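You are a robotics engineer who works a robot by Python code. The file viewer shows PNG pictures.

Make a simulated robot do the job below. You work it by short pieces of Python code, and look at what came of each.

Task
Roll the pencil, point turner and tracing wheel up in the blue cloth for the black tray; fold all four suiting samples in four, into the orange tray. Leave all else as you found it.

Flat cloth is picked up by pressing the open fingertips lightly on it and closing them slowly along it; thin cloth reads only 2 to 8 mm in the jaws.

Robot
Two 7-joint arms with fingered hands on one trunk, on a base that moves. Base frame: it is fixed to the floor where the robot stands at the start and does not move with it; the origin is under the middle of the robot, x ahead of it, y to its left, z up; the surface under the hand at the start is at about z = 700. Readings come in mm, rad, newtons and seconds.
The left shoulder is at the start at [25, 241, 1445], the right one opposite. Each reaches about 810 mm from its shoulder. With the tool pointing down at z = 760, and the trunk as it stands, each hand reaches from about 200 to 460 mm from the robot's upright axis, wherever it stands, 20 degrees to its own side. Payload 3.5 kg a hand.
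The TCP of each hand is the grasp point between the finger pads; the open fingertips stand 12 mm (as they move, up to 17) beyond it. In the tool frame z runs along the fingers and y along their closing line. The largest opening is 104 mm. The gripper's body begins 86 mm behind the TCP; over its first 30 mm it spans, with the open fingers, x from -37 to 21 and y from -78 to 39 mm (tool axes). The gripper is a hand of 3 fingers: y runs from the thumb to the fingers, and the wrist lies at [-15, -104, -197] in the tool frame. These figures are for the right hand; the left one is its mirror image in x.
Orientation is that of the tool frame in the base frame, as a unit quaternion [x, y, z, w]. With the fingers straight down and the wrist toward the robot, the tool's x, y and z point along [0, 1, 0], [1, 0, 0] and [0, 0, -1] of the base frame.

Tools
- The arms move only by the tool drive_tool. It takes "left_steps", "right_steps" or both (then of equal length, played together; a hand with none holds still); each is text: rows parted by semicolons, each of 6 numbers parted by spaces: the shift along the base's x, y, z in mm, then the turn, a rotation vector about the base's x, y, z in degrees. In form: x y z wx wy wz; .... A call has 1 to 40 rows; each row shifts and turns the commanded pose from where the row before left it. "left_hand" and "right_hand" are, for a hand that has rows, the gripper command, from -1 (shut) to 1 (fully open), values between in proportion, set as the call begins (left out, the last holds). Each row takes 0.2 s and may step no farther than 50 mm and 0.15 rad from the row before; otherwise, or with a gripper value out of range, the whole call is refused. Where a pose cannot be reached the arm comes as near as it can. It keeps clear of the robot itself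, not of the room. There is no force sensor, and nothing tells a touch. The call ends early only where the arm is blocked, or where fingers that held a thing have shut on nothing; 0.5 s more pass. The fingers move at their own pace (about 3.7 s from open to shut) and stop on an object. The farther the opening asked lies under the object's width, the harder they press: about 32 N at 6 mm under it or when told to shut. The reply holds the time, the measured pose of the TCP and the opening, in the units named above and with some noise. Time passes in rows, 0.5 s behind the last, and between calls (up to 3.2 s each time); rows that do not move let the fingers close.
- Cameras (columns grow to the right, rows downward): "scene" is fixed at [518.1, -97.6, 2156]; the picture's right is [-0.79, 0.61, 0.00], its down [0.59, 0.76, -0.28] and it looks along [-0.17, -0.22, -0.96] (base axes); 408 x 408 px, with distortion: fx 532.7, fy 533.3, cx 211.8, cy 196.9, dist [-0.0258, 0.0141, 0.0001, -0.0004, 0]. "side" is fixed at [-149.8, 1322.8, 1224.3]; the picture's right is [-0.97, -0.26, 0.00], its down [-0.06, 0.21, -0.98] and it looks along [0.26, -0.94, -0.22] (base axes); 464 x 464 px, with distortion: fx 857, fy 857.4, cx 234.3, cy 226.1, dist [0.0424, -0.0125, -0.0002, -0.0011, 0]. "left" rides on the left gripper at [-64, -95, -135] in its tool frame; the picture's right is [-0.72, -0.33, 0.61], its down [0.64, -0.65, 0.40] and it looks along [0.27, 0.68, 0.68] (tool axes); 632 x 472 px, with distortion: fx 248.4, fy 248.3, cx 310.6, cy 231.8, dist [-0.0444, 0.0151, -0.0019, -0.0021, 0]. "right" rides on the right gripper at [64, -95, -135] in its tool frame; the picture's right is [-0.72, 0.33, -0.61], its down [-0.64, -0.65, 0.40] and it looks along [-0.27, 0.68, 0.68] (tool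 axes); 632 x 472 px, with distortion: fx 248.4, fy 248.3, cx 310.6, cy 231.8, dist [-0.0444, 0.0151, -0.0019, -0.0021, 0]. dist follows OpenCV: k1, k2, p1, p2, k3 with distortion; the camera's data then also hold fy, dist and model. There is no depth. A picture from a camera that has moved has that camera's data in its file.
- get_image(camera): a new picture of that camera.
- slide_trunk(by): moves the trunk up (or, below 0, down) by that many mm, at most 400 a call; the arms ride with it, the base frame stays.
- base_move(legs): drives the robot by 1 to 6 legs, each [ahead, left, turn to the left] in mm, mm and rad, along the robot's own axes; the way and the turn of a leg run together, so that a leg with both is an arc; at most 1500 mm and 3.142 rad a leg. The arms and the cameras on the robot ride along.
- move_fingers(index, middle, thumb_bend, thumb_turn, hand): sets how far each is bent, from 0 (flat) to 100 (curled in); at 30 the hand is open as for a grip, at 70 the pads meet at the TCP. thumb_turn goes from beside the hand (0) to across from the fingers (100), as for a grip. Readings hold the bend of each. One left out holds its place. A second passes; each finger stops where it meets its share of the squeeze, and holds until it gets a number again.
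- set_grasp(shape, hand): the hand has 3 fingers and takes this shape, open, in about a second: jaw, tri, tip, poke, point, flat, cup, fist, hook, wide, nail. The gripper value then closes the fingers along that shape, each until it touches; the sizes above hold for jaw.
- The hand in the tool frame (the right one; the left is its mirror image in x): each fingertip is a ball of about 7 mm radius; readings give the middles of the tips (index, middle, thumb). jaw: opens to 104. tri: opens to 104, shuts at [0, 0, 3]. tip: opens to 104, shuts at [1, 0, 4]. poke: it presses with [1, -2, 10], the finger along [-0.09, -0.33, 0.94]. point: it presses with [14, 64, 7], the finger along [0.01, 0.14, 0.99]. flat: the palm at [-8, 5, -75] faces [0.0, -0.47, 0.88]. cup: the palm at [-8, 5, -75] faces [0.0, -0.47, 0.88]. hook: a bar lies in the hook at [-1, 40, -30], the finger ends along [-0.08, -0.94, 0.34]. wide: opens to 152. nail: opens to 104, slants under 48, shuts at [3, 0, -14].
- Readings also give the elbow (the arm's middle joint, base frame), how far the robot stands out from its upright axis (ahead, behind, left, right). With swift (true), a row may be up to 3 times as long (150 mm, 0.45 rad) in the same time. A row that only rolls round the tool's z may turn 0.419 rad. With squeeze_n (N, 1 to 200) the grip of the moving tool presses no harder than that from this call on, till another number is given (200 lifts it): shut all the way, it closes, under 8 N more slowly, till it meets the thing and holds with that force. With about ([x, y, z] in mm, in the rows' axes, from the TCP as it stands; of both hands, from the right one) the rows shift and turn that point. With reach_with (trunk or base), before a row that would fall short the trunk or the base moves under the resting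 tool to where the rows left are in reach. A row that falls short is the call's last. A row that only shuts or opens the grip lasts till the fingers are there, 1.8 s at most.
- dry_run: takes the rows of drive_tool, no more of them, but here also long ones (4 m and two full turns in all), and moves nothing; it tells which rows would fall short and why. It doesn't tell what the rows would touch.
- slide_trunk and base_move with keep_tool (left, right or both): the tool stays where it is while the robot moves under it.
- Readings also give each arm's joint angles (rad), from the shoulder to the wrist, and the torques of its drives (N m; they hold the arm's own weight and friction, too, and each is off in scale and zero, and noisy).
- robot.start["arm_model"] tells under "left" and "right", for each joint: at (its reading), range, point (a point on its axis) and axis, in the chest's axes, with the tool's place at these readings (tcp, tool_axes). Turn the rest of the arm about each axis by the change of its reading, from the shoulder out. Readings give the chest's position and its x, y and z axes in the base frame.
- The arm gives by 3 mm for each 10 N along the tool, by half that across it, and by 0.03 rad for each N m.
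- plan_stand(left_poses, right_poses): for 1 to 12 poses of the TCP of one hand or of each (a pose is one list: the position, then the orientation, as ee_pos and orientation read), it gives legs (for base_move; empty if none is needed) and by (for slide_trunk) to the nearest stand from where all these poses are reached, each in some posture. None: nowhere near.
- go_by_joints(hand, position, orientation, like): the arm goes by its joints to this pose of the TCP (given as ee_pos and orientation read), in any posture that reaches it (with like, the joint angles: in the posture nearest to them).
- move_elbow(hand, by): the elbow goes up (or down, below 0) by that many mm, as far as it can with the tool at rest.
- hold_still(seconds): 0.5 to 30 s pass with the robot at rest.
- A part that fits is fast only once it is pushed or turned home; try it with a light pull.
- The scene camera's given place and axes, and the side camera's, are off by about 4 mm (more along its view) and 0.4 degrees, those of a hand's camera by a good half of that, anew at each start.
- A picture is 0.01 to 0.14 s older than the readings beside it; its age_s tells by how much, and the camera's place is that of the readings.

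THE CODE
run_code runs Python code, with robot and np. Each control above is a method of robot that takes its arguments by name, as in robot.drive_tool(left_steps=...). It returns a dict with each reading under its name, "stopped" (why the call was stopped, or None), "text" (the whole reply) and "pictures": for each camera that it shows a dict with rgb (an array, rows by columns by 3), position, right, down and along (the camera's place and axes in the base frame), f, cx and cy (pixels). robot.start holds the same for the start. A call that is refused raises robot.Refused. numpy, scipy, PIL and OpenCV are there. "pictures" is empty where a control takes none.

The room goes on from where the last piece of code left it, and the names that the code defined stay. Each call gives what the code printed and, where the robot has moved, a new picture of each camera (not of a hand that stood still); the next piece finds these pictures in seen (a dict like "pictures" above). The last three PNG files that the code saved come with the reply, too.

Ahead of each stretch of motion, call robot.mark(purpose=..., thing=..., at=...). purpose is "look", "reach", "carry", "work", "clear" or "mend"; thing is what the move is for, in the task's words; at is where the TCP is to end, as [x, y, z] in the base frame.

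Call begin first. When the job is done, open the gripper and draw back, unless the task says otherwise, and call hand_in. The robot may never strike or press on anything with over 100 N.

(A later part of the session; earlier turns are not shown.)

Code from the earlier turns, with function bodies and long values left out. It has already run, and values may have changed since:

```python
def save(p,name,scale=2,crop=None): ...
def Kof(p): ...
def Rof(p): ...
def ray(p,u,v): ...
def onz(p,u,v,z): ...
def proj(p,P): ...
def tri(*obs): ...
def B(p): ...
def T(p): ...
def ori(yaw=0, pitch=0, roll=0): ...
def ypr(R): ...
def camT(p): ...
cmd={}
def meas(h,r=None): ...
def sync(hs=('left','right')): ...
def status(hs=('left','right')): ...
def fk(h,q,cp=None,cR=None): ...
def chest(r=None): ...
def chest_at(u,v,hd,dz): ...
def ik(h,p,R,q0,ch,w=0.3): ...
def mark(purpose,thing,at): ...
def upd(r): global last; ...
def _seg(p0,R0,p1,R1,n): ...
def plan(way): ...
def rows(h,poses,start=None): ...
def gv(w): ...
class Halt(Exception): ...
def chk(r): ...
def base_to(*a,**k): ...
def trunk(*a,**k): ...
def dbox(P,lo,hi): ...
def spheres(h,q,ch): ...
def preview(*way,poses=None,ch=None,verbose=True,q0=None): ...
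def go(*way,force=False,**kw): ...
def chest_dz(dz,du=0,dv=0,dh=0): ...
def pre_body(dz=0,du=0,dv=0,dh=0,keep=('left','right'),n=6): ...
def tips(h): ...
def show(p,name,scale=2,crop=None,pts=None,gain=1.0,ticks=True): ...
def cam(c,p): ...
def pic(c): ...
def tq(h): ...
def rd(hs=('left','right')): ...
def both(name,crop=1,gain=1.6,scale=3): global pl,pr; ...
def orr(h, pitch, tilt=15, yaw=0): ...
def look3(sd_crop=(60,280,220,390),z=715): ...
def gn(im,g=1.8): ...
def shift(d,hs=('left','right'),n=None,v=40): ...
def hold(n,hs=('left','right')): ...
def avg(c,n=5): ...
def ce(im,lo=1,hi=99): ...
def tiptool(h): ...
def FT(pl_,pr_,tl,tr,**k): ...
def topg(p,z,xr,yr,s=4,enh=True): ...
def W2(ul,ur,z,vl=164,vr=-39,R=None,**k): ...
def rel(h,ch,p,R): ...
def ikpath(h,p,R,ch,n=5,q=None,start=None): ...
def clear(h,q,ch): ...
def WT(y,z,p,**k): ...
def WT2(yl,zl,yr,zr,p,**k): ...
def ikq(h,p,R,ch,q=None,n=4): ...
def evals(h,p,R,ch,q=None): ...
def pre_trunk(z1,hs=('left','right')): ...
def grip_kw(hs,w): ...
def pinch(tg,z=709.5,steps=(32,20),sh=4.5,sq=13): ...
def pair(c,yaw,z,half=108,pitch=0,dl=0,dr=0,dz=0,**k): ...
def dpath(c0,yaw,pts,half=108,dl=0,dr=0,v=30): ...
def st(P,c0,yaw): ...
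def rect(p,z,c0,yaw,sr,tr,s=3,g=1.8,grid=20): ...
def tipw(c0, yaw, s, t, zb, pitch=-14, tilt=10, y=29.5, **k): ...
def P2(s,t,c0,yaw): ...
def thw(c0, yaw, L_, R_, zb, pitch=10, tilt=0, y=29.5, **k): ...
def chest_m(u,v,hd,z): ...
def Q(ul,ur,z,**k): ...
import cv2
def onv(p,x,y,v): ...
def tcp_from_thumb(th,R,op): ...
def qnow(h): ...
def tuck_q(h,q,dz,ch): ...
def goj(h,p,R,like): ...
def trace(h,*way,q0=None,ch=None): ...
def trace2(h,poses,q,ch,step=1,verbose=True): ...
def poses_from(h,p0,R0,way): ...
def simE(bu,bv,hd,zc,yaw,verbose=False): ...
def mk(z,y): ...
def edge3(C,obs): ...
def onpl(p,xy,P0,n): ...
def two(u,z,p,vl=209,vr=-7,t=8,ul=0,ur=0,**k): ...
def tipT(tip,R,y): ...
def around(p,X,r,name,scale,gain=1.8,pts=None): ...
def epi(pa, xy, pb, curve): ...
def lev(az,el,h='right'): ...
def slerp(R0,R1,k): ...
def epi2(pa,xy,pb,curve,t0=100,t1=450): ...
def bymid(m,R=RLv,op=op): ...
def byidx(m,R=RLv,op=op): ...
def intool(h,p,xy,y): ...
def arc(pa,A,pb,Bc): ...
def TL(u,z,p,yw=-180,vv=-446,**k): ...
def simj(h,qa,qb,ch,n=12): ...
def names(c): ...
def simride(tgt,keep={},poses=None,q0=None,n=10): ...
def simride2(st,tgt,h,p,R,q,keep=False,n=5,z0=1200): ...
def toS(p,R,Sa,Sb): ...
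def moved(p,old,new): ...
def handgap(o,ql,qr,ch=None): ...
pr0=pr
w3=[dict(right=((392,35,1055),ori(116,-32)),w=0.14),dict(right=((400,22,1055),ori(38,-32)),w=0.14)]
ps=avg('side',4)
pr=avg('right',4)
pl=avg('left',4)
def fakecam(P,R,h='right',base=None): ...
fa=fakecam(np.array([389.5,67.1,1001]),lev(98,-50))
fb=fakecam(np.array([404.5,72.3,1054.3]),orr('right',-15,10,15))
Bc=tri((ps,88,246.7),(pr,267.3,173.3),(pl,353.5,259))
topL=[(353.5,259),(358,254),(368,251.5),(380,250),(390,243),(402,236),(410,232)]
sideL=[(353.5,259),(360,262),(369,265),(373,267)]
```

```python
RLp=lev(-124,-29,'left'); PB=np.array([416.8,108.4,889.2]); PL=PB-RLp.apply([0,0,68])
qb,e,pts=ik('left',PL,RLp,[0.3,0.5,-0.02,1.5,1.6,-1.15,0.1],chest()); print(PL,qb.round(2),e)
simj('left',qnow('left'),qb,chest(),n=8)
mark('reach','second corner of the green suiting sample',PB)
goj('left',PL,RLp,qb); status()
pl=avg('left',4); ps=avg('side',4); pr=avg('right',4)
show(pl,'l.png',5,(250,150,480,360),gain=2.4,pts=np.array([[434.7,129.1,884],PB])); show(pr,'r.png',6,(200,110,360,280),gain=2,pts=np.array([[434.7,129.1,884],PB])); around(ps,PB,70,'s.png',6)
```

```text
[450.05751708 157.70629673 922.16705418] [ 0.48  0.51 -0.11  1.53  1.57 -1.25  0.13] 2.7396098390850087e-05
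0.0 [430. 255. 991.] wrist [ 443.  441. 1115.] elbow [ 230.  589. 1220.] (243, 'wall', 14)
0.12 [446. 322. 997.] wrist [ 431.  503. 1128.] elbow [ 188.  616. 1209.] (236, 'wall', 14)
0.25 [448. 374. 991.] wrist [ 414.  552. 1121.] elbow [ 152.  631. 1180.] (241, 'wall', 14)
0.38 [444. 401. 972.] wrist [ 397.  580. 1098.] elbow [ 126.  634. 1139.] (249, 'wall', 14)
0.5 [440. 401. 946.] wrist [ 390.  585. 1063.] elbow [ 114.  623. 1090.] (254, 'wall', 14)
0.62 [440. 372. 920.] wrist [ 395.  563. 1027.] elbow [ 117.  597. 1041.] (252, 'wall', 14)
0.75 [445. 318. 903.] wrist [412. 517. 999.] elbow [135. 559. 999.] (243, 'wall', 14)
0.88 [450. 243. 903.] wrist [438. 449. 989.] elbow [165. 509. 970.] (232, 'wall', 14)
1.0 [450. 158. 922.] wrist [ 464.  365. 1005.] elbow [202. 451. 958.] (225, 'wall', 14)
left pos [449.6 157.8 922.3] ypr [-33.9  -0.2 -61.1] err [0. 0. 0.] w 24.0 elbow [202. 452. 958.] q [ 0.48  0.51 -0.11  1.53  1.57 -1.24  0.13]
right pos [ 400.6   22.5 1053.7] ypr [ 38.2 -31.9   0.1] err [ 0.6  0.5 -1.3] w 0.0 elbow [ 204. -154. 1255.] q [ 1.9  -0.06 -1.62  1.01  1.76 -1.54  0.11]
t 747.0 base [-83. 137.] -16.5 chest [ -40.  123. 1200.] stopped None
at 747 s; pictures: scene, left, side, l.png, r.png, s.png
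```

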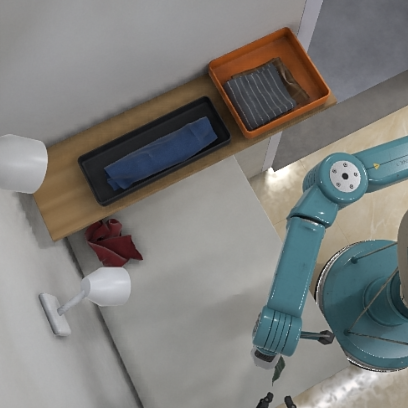

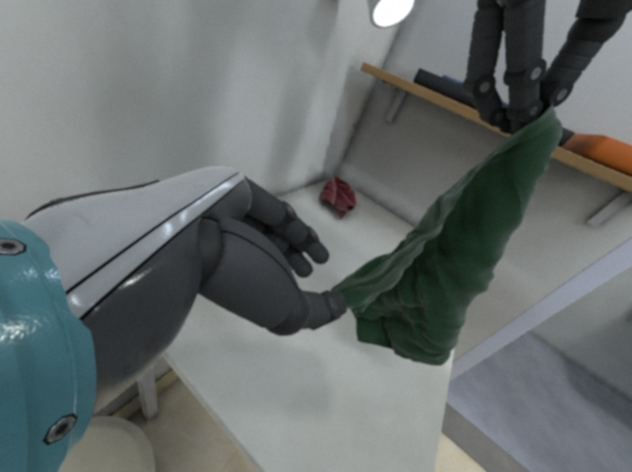

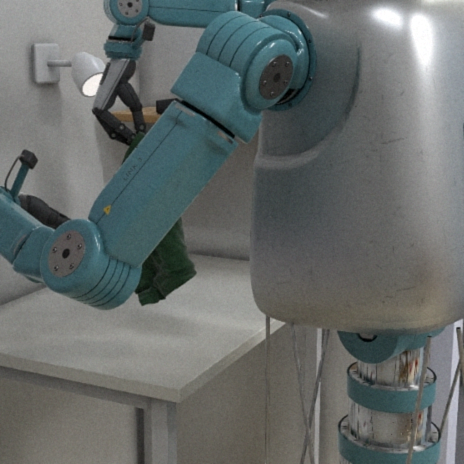

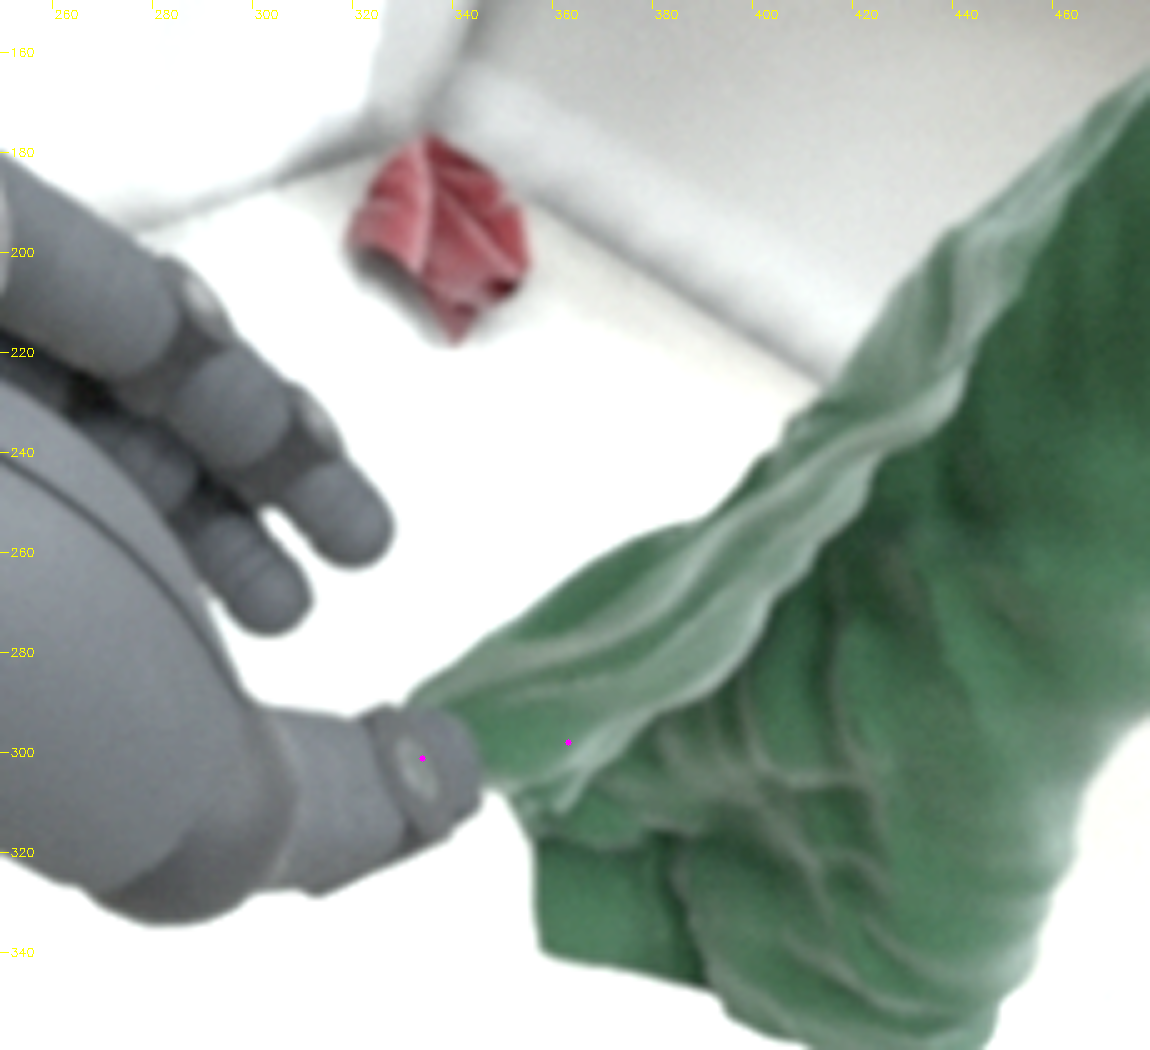

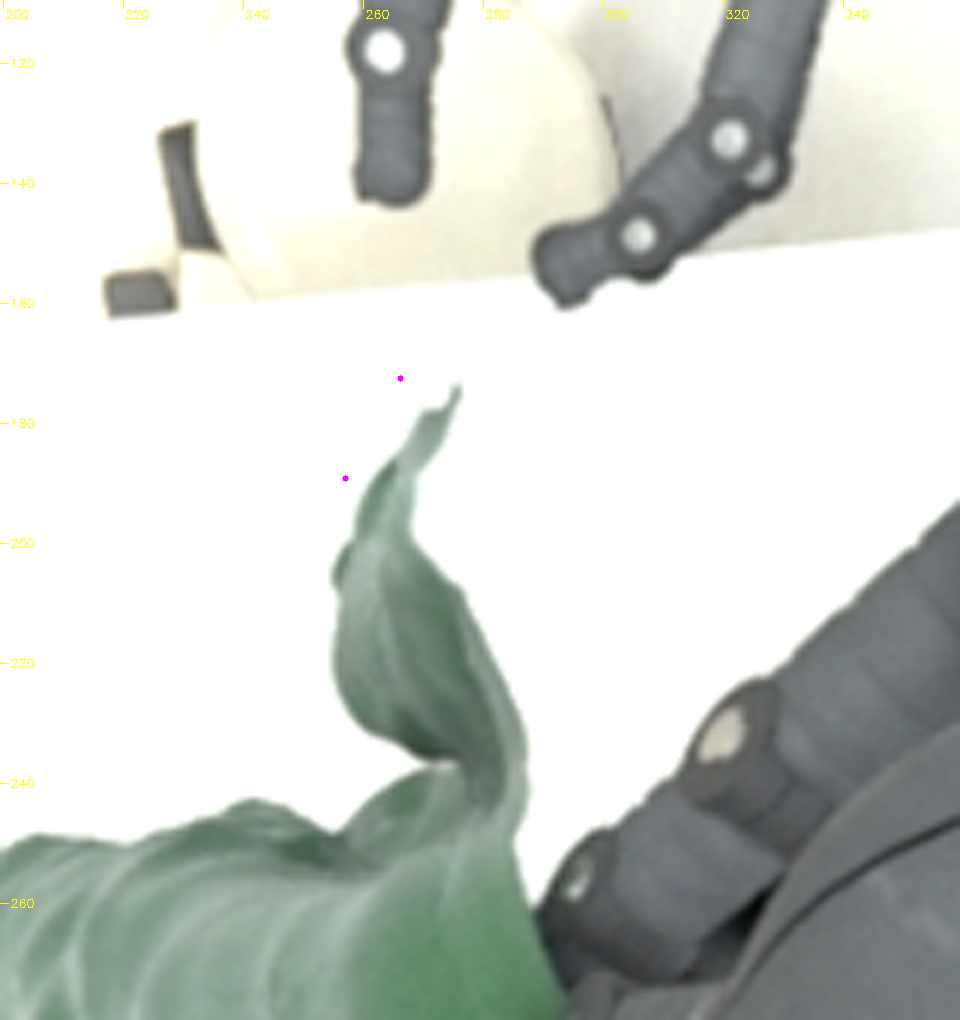

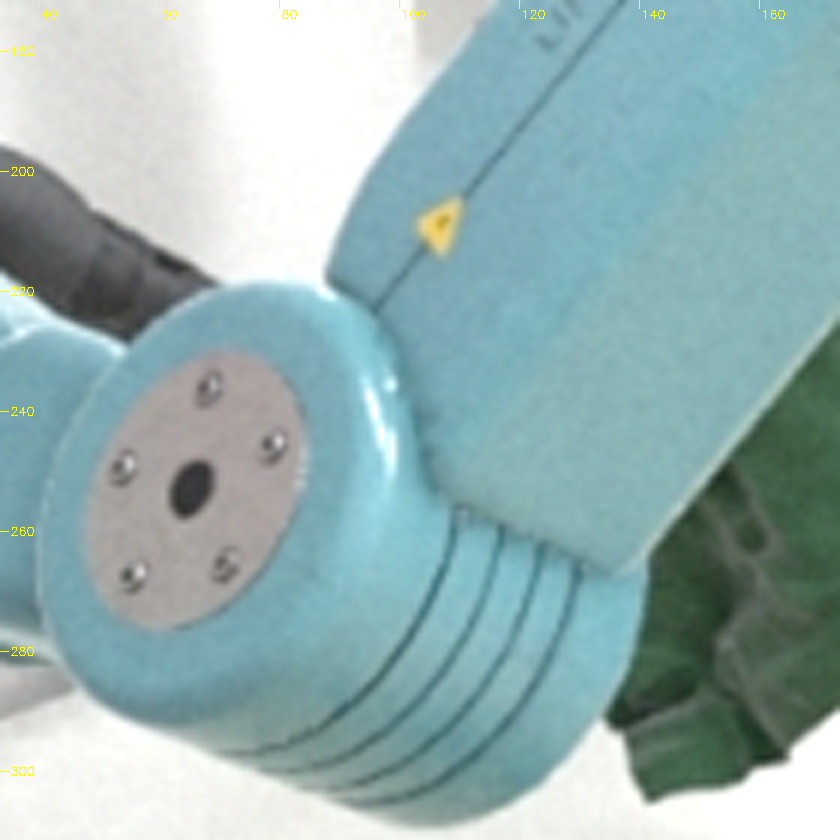

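```python
def gtip(p,box=(235,163,310,200)):
    im=p['rgb'][box[1]:box[3],box[0]:box[2]].astype(float); g=cv2.GaussianBlur(im[...,1]-0.5*(im[...,0]+im[...,2]),(0,0),0.7)
    m=(g>6)&(im.sum(2)<330); ys,xs=np.nonzero(m); y=ys.min(); return (round(xs[ys<=y+3].mean()+box[0],1),y+box[1])
print([gtip(pic('right')) for i in range(12)])
```

```text
[(np.float64(272.0), np.int64(178)), (np.float64(273.3), np.int64(176)), (np.float64(272.4), np.int64(177)), (np.float64(272.0), np.int64(178)), (np.float64(272.8), np.int64(176)), (np.float64(275.1), np.int64(174)), (np.float64(274.2), np.int64(175)), (np.float64(272.4), np.int64(177)), (np.float64(272.4), np.int64(177)), (np.float64(274.0), np.int64(175)), (np.float64(273.8), np.int64(175)), (np.float64(272.3), np.int64(177))]
at 747 s; pictures: none, as the robot has not moved
```

```python
o,d=ray(pr,276,173.5); Bn=o+d*(884-o[2])/d[2]; print(Bn)
PB=np.array([421.5,107,889.5])
go(dict(left=(PB-RLp.apply([0,0,45])+RLp.apply([0,2,0]),RLp),n=3),dict(left=(PB,RLp),n=4),L=30); status(['left'])
pl=avg('left',4); pr=avg('right',4)
show(pl,'l.png',7,(260,190,420,350),gain=2.6); show(pr,'r.png',6,(200,110,360,280),gain=2)
```

```text
[447.84084644 126.02898432 884.        ]
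left pos [422.1 107.7 889.5] ypr [-34.1   0.2 -61.1] err [0.6 0.7 0. ] w 28.9 elbow [183. 429. 938.] q [ 0.42  0.42 -0.19  1.58  1.47 -1.14  0.13]
t 748.9 base [-83. 137.] -16.5 chest [ -40.  123. 1200.] stopped None
at 749 s; pictures: scene, left, side, l.png, r.png
```

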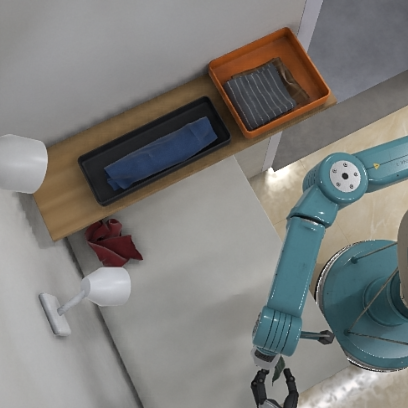

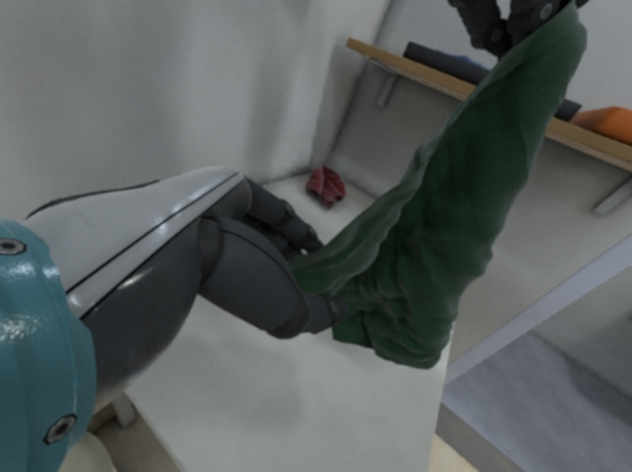

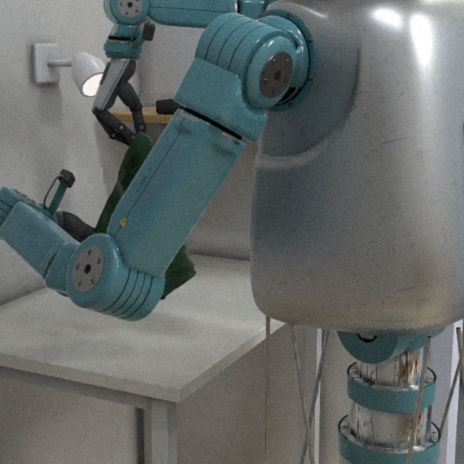

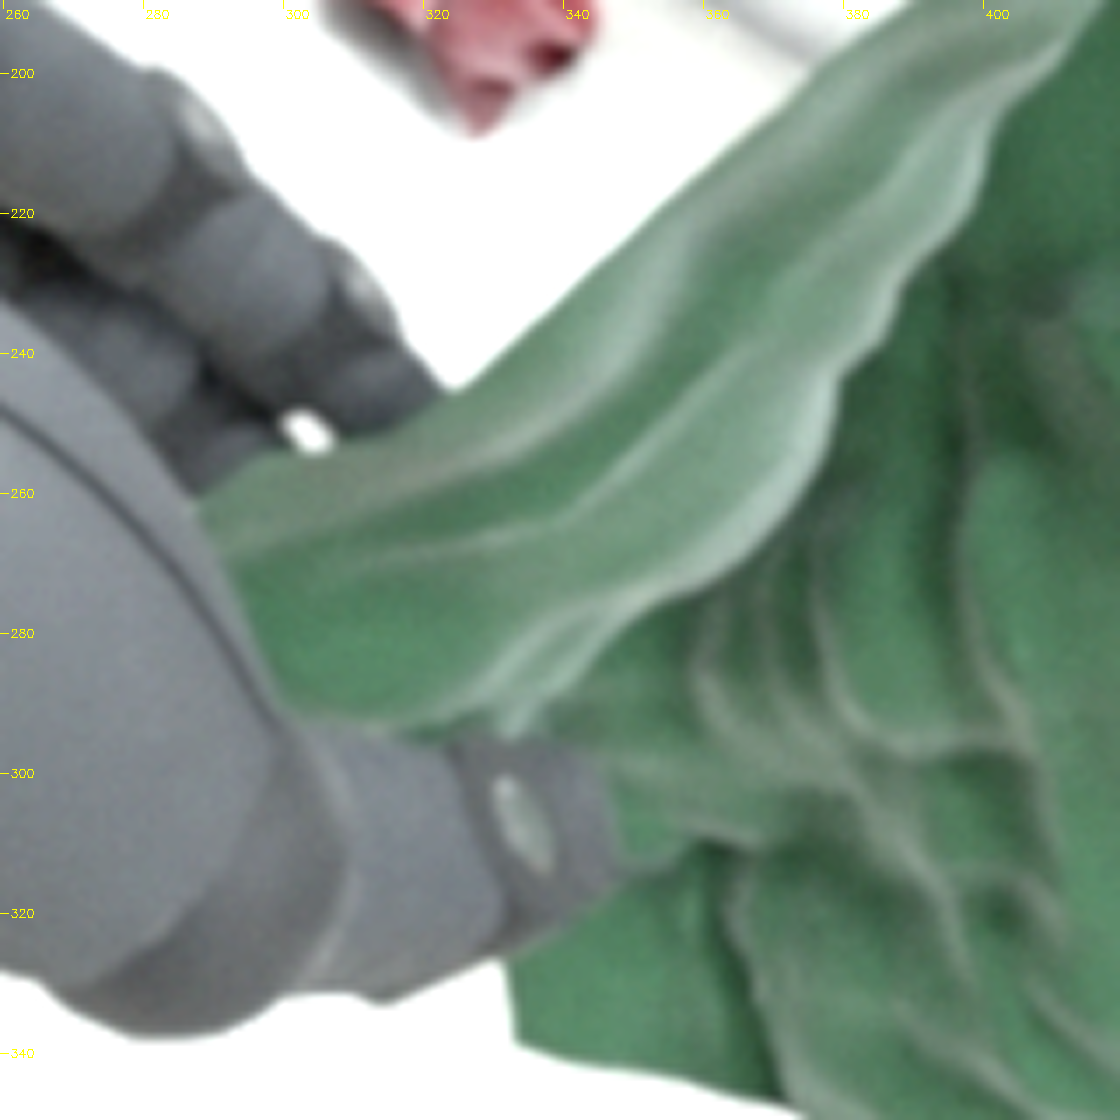

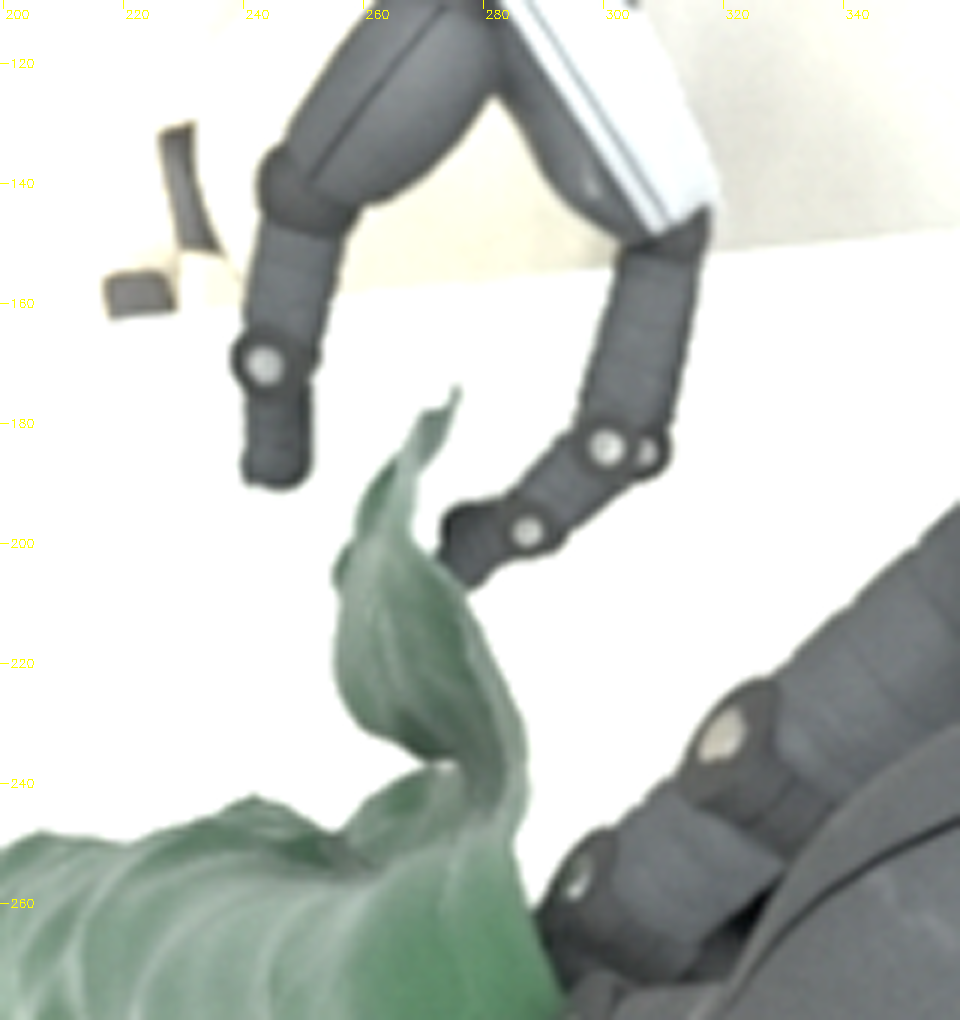

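```python
for xy in [(288,261),(297,255),(312,253),(326,244),(345,228),(300,291),(315,293),(330,291)]:
    print(xy,[intool('left',pl,xy,y).round(1) for y in (2,6,10)])
P,R_=meas('left'); print(R_.inv().apply(Bn-P))
for xy in [(276,173.5),(270,178),(266,187)]:
    X,e,c=epi2(pr,xy,pl,[(270,270),(288,261),(297,255),(312,253),(326,244),(345,228)],220,380); print(xy,X,e,c,R_.inv().apply(X-P).round(1))
```

```text
(288, 261) [array([ -0.3,   2. , -31.5]), array([  2.3,   6. , -27.3]), array([  4.9,  10. , -23. ])]
(297, 255) [array([ -7.1,   2. , -30.3]), array([ -4.8,   6. , -26. ]), array([ -2.4,  10. , -21.6])]
(312, 253) [array([-13.4,   2. , -22.6]), array([-11.3,   6. , -17.9]), array([ -9.2,  10. , -13.3])]
(326, 244) [array([-23.7,   2. , -20.4]), array([-22.1,   6. , -15.7]), array([-20.4,  10. , -11. ])]
(345, 228) [array([-39.4,   2. , -20.3]), array([-38.4,   6. , -15.6]), array([-37.3,  10. , -10.9])]
(300, 291) [array([18.9,  2. ,  1.2]), array([22.3,  6. ,  6.9]), array([25.7, 10. , 12.5])]
(315, 293) [array([15.6,  2. , 15.6]), array([18.9,  6. , 21.9]), array([22.2, 10. , 28.1])]
(330, 291) [array([ 8.4,  2. , 26.7]), array([11.4,  6. , 33.4]), array([14.4, 10. , 40.1])]
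[ 19.19414783  10.98246222 -23.26126786]
(276, 173.5) [445.7 124.8 892.1] 0.2 [279.2 265.4] [ 11.    9.9 -25.2]
(270, 178) [431.6 117.  911.2] 0.2 [311.2 253.1] [-12.7   2.7 -21.9]
(266, 187) [419.6 104.1 932. ] 6.1 [345. 228.] [-39.3   0.1 -16.8]
at 749 s; pictures: none, as the robot has not moved
```

```python
P,R_=cmd['left']
go(dict(left=(P+R_.apply([0,3,0]),R_),n=7),L=0,squeeze_n=13); status(['left'])
mark('work','green suiting sample',(465,212,965))
ws=[dict(left=((445,170,918),slerp(RLp,orr('left',5,8,0),0.5)),right=((432,20,1010),slerp(cmd['right'][1],orr('right',5,8,0),0.5))),two(465,965,5,vl=212,vr=14)]
preview(*ws); print(min(handgap(plan(ws),qnow('left'),qnow('right'))))
go(*ws); status()
pl=avg('left',4); pr=avg('right',4); ps=avg('side',4); pc=avg('scene',4)
show(pl,'l.png',2,gain=2); show(pr,'r.png',2,gain=2); around(ps,(465,110,850),130,'s.png',4)
```

```text
left pos [424.2 105.3 888.5] ypr [-34.1   0.2 -61.1] err [ 0.2 -0.  -1. ] w 0.0 elbow [185. 427. 939.] q [ 0.43  0.41 -0.19  1.56  1.47 -1.14  0.13]
t 752.1 base [-83. 137.] -16.5 chest [ -40.  123. 1200.] stopped None
left 10 rows; clearance (213, 'table', 14, 0) ik err 0.0 end elbow [243. 468. 998.] q [ 0.68  0.65 -0.48  2.2   0.39 -1.73  1.01] ext 314
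right 10 rows; clearance (52, 'otray', 5, 9) ik err 0.0 end elbow [ 177. -252. 1163.] q [ 1.59  0.28 -1.58  1.6   0.84 -1.08  1.25] ext 445
(65, 15, 15)
left pos [466.1 212.  964.8] ypr [-0.1  5.2 -7.8] err [ 1.1  0.  -0.2] w 0.0 elbow [240. 461. 992.] q [ 0.67  0.62 -0.46  2.2   0.36 -1.74  0.98]
right pos [465.7  15.1 964.8] ypr [0.3 5.3 7.9] err [ 0.7  1.1 -0.2] w 0.0 elbow [ 181. -248. 1201.] q [ 1.73  0.26 -1.77  1.6   0.91 -0.96  1.36]
t 754.7 base [-83. 137.] -16.5 chest [ -40.  123. 1200.] stopped None
at 755 s; pictures: scene, right, left, side, l.png, r.png, s.png
```

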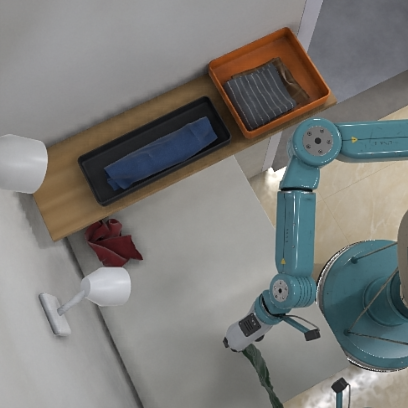

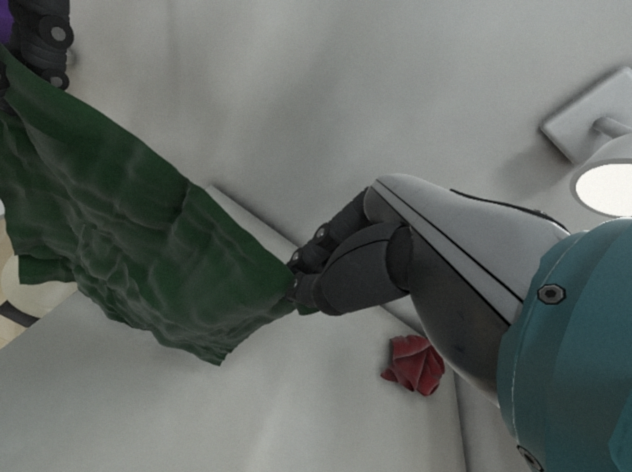

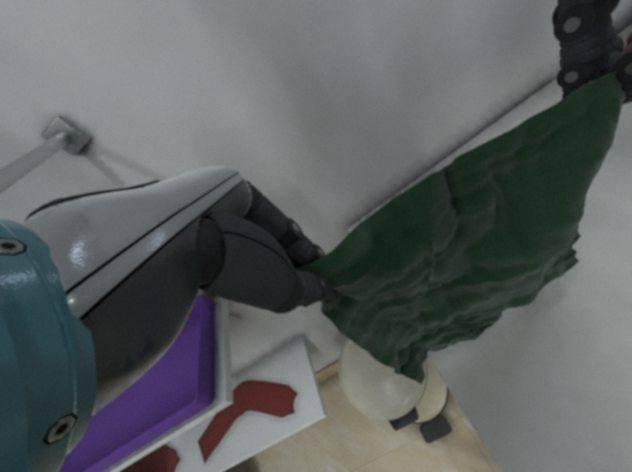

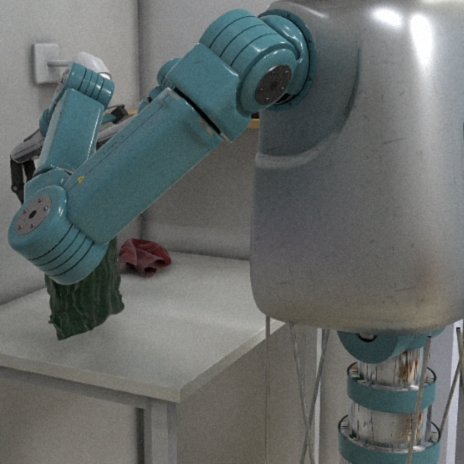

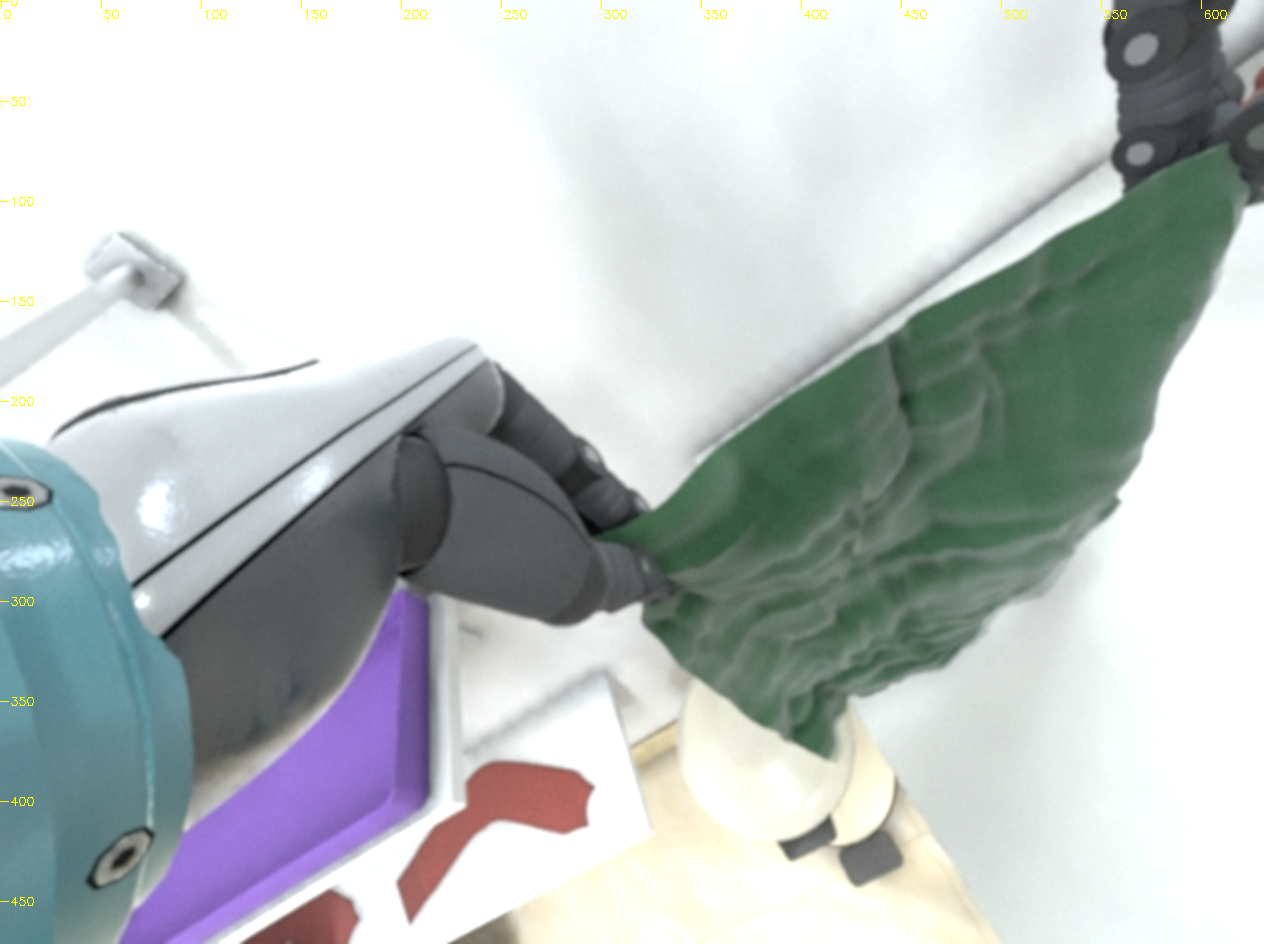

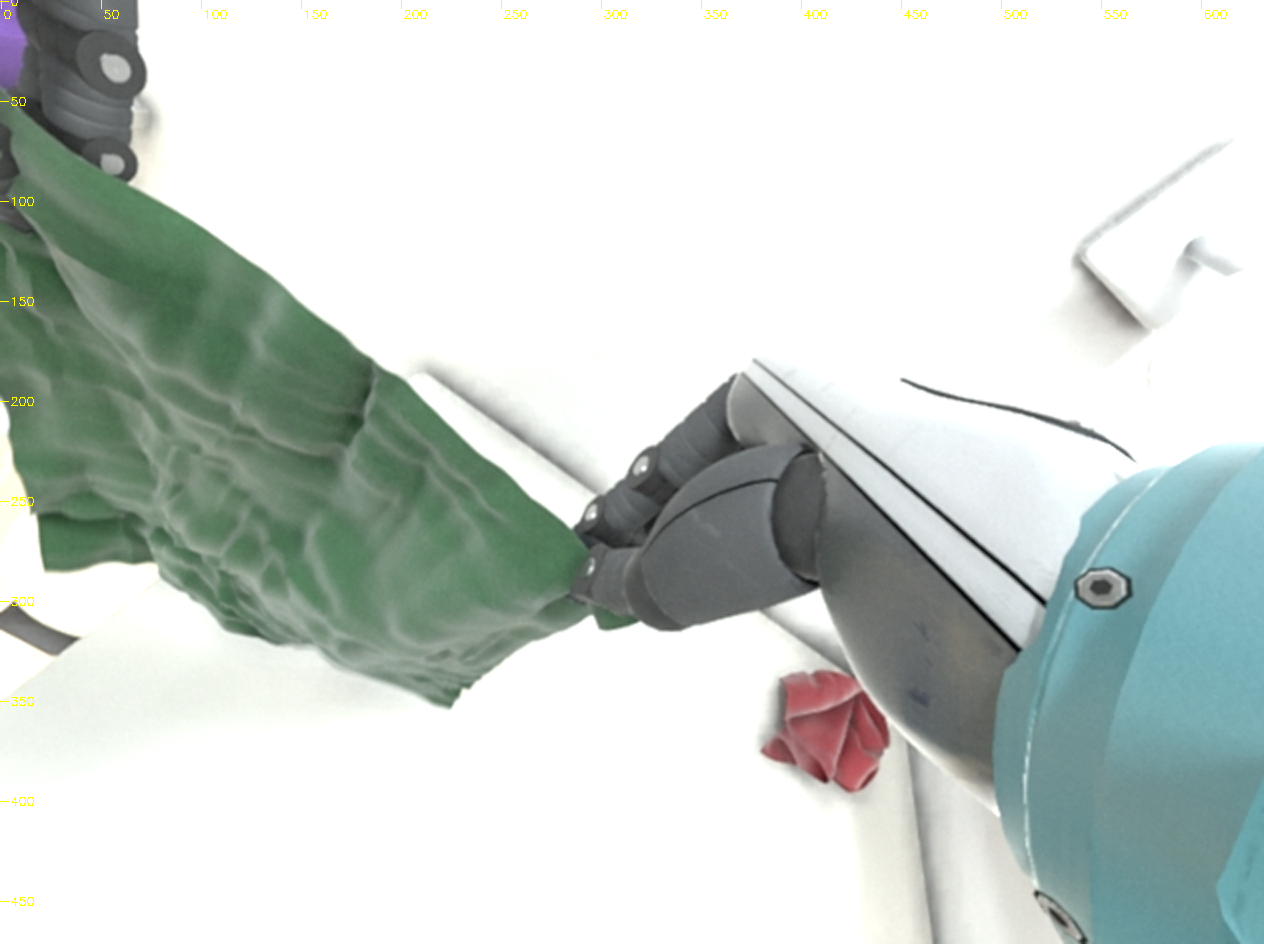

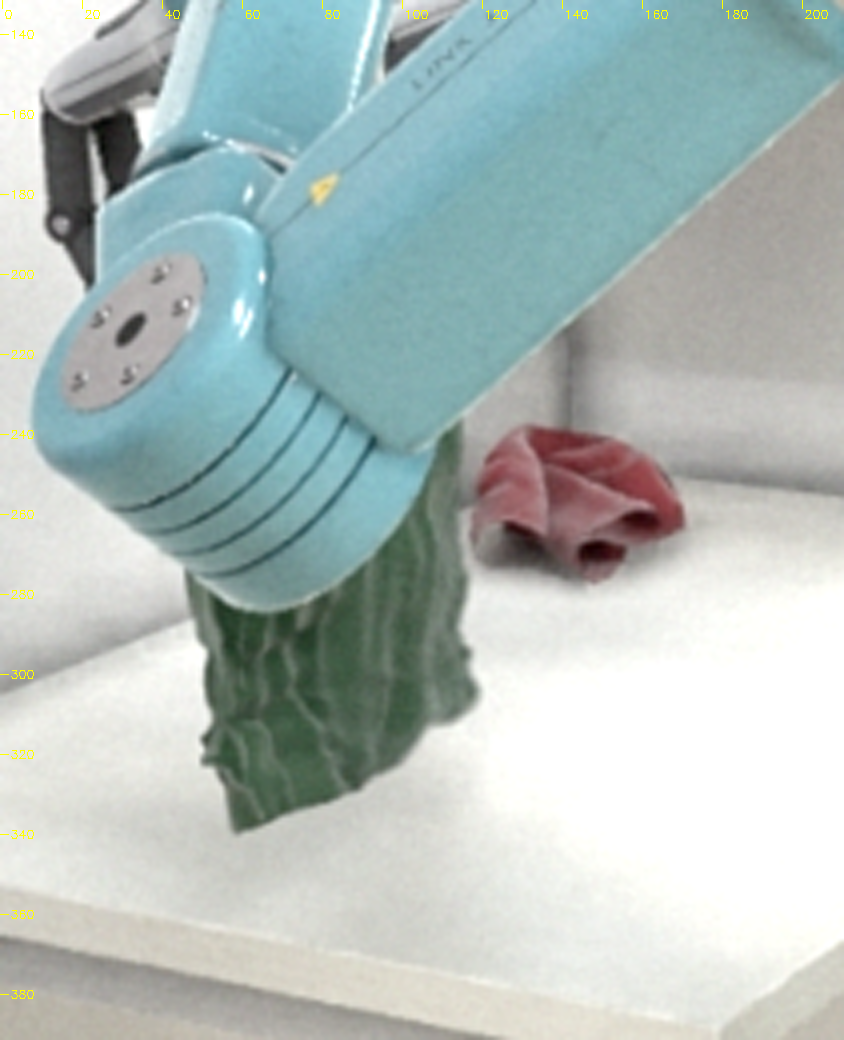

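```python
print(tri((pl,414,378),(pr,22,285),(ps,58,339)), tri((pr,225,353),(pl,559,250),(ps,119,306)))
print(tri((pl,443,168),(pr,186,180)))
q=qnow('right')
for dz in (-100,-200,-250):
    qq=tuck_q('right',q,dz,chest()); print(dz,qq.round(2),fk('right',qq,*chest())[2][3].round(),clear('right',qq,chest()))
for dz in np.arange(-20,-300,-30):
    qq=tuck_q('right',q,dz,chest()); print(dz,fk('right',qq,*chest())[2][3].round(),clear('right',qq,chest()),qq.round(2))
```

```text
(array([430.5, 220.3, 751.7]), [1.4, 5.4, 4.2]) (array([472.,  -6., 738.]), [1.6, 2.0, 3.0])
(array([464.7, 109.2, 983.6]), [0.7, 0.7])
-100 [ 1.35  0.25 -1.27  1.6   0.68 -1.25  1.04] [ 168. -240. 1100.] (47, 'shelf', 5)
-200 [ 0.92 -0.05 -0.66  1.6   0.25 -1.51  0.53] [ 138. -146. 1000.] (137, 'shelf', 5)
-250 [ 0.74 -0.29 -0.39  1.63 -0.02 -1.54  0.22] [116. -73. 979.] (163, 'lamp', 14)
-20 [ 179. -251. 1180.] (63, 'otray', 5) [ 1.66  0.28 -1.67  1.6   0.87 -1.03  1.3 ]
-50 [ 176. -251. 1150.] (47, 'otray', 5) [ 1.54  0.28 -1.53  1.6   0.81 -1.11  1.2 ]
-80 [ 171. -246. 1120.] (44, 'otray', 5) [ 1.42  0.26 -1.37  1.6   0.73 -1.2   1.11]
-110 [ 166. -235. 1090.] (48, 'shelf', 5) [ 1.31  0.23 -1.22  1.6   0.65 -1.28  1.  ]
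-140 [ 159. -218. 1060.] (62, 'shelf', 5) [ 1.19  0.18 -1.06  1.6   0.56 -1.36  0.89]
-170 [ 150. -192. 1030.] (88, 'shelf', 5) [ 1.06  0.09 -0.88  1.6   0.43 -1.44  0.74]
-200 [ 138. -146. 1000.] (137, 'shelf', 5) [ 0.92 -0.05 -0.66  1.6   0.25 -1.51  0.53]
-230 [119. -72. 982.] (162, 'lamp', 14) [ 0.76 -0.3  -0.39  1.61 -0.02 -1.55  0.22]
-260 [114. -73. 977.] (164, 'lamp', 14) [ 0.74 -0.29 -0.39  1.64 -0.02 -1.54  0.22]
-290 [110. -74. 973.] (167, 'lamp', 14) [ 0.72 -0.28 -0.4   1.66 -0.02 -1.53  0.23]
at 755 s; pictures: none, as the robot has not moved
```

```python
upd(robot.move_elbow(hand='right',by=-210)); status(['right'])
K=dict(vl=209,vr=7)
wf=[two(468,940,5,**K),two(450,911,10,**K,v=25),two(407,885,15,**K,v=28),two(342,857,18,**K,v=28),two(294,830,18,**K,v=28),two(281,802,10,**K,v=20)]
preview(*wf)
```

```text
right pos [465.3  14.2 964.1] ypr [-0.   5.   8.1] err [ 0.3  0.2 -0.9] w 0.0 elbow [ 136. -137.  997.] q [ 0.89 -0.09 -0.62  1.6   0.22 -1.53  0.5 ]
t 757.5 base [-83. 137.] -16.5 chest [ -40.  122. 1200.] stopped None
left 12 rows; clearance (160, 'table', 14, 11) ik err 0.0 end elbow [ 91. 526. 956.] q [ 0.02  0.73 -0.91  2.41 -0.46 -1.46  1.43] ext 261
right 12 rows; clearance (111, 'shelf', 5, 7) ik err 0.0 end elbow [ -69. -204.  909.] q [ 0.23  0.34 -0.88  2.12 -0.12 -1.19  0.75] ext 333
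at 758 s; pictures: scene, side
```

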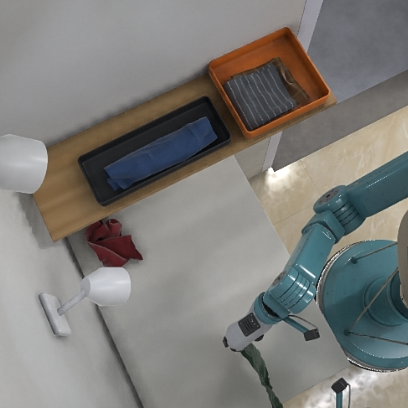

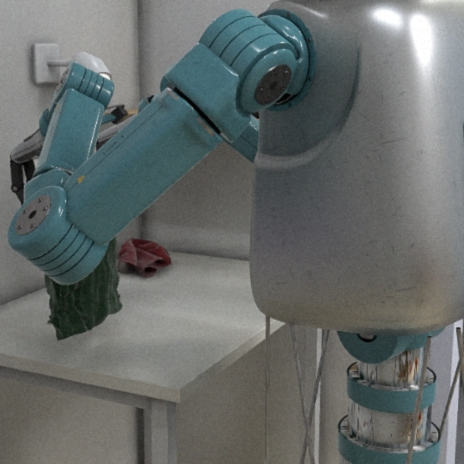

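```python
mark('work','green suiting sample (first fold)',(281,209,802))
wf=[two(484,942,3,**K),two(470,919,8,**K,v=20),two(444,905,12,**K,v=22),two(405,885,15,**K,v=26),two(342,857,18,**K,v=28),two(294,830,18,**K,v=28),two(281,802,10,**K,v=20)]
go(*wf,dry=True)
go(*wf); status()
pl=avg('left',4); pr=avg('right',4); ps=avg('side',4); pc=avg('scene',4)
around(pc,(360,110,720),75,'c.png',7,gain=1.5); show(pr,'r.png',2,gain=2); around(ps,(360,110,740),110,'s.png',5)
```

```text
14 rows every row is in reach
left fingertips at the last pose, as now bent (base frame): [[317.0, 149.0, 799.0], [318.0, 165.0, 796.0], [309.0, 156.0, 796.0]]
right fingertips at the last pose, as now bent (base frame): [[283.0, -37.0, 799.0], [278.0, -54.0, 797.0], [273.0, -42.0, 797.0]]
left pos [282.  209.5 801.5] ypr [-0.2 10.  -7.9] err [ 1.   0.5 -0.5] w 0.0 elbow [ 64. 518. 948.] q [-0.08  0.66 -0.79  2.41 -0.48 -1.4   1.32]
right pos [280.8   7.5 801.2] ypr [ 0.1 10.   7.9] err [-0.2  0.5 -0.8] w 0.0 elbow [ -61. -216.  914.] q [ 0.27  0.38 -0.93  2.12 -0.12 -1.19  0.81]
t 760.8 base [-83. 137.] -16.5 chest [ -40.  123. 1200.] stopped None
at 761 s; pictures: scene, right, left, side, c.png, r.png, s.png
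```

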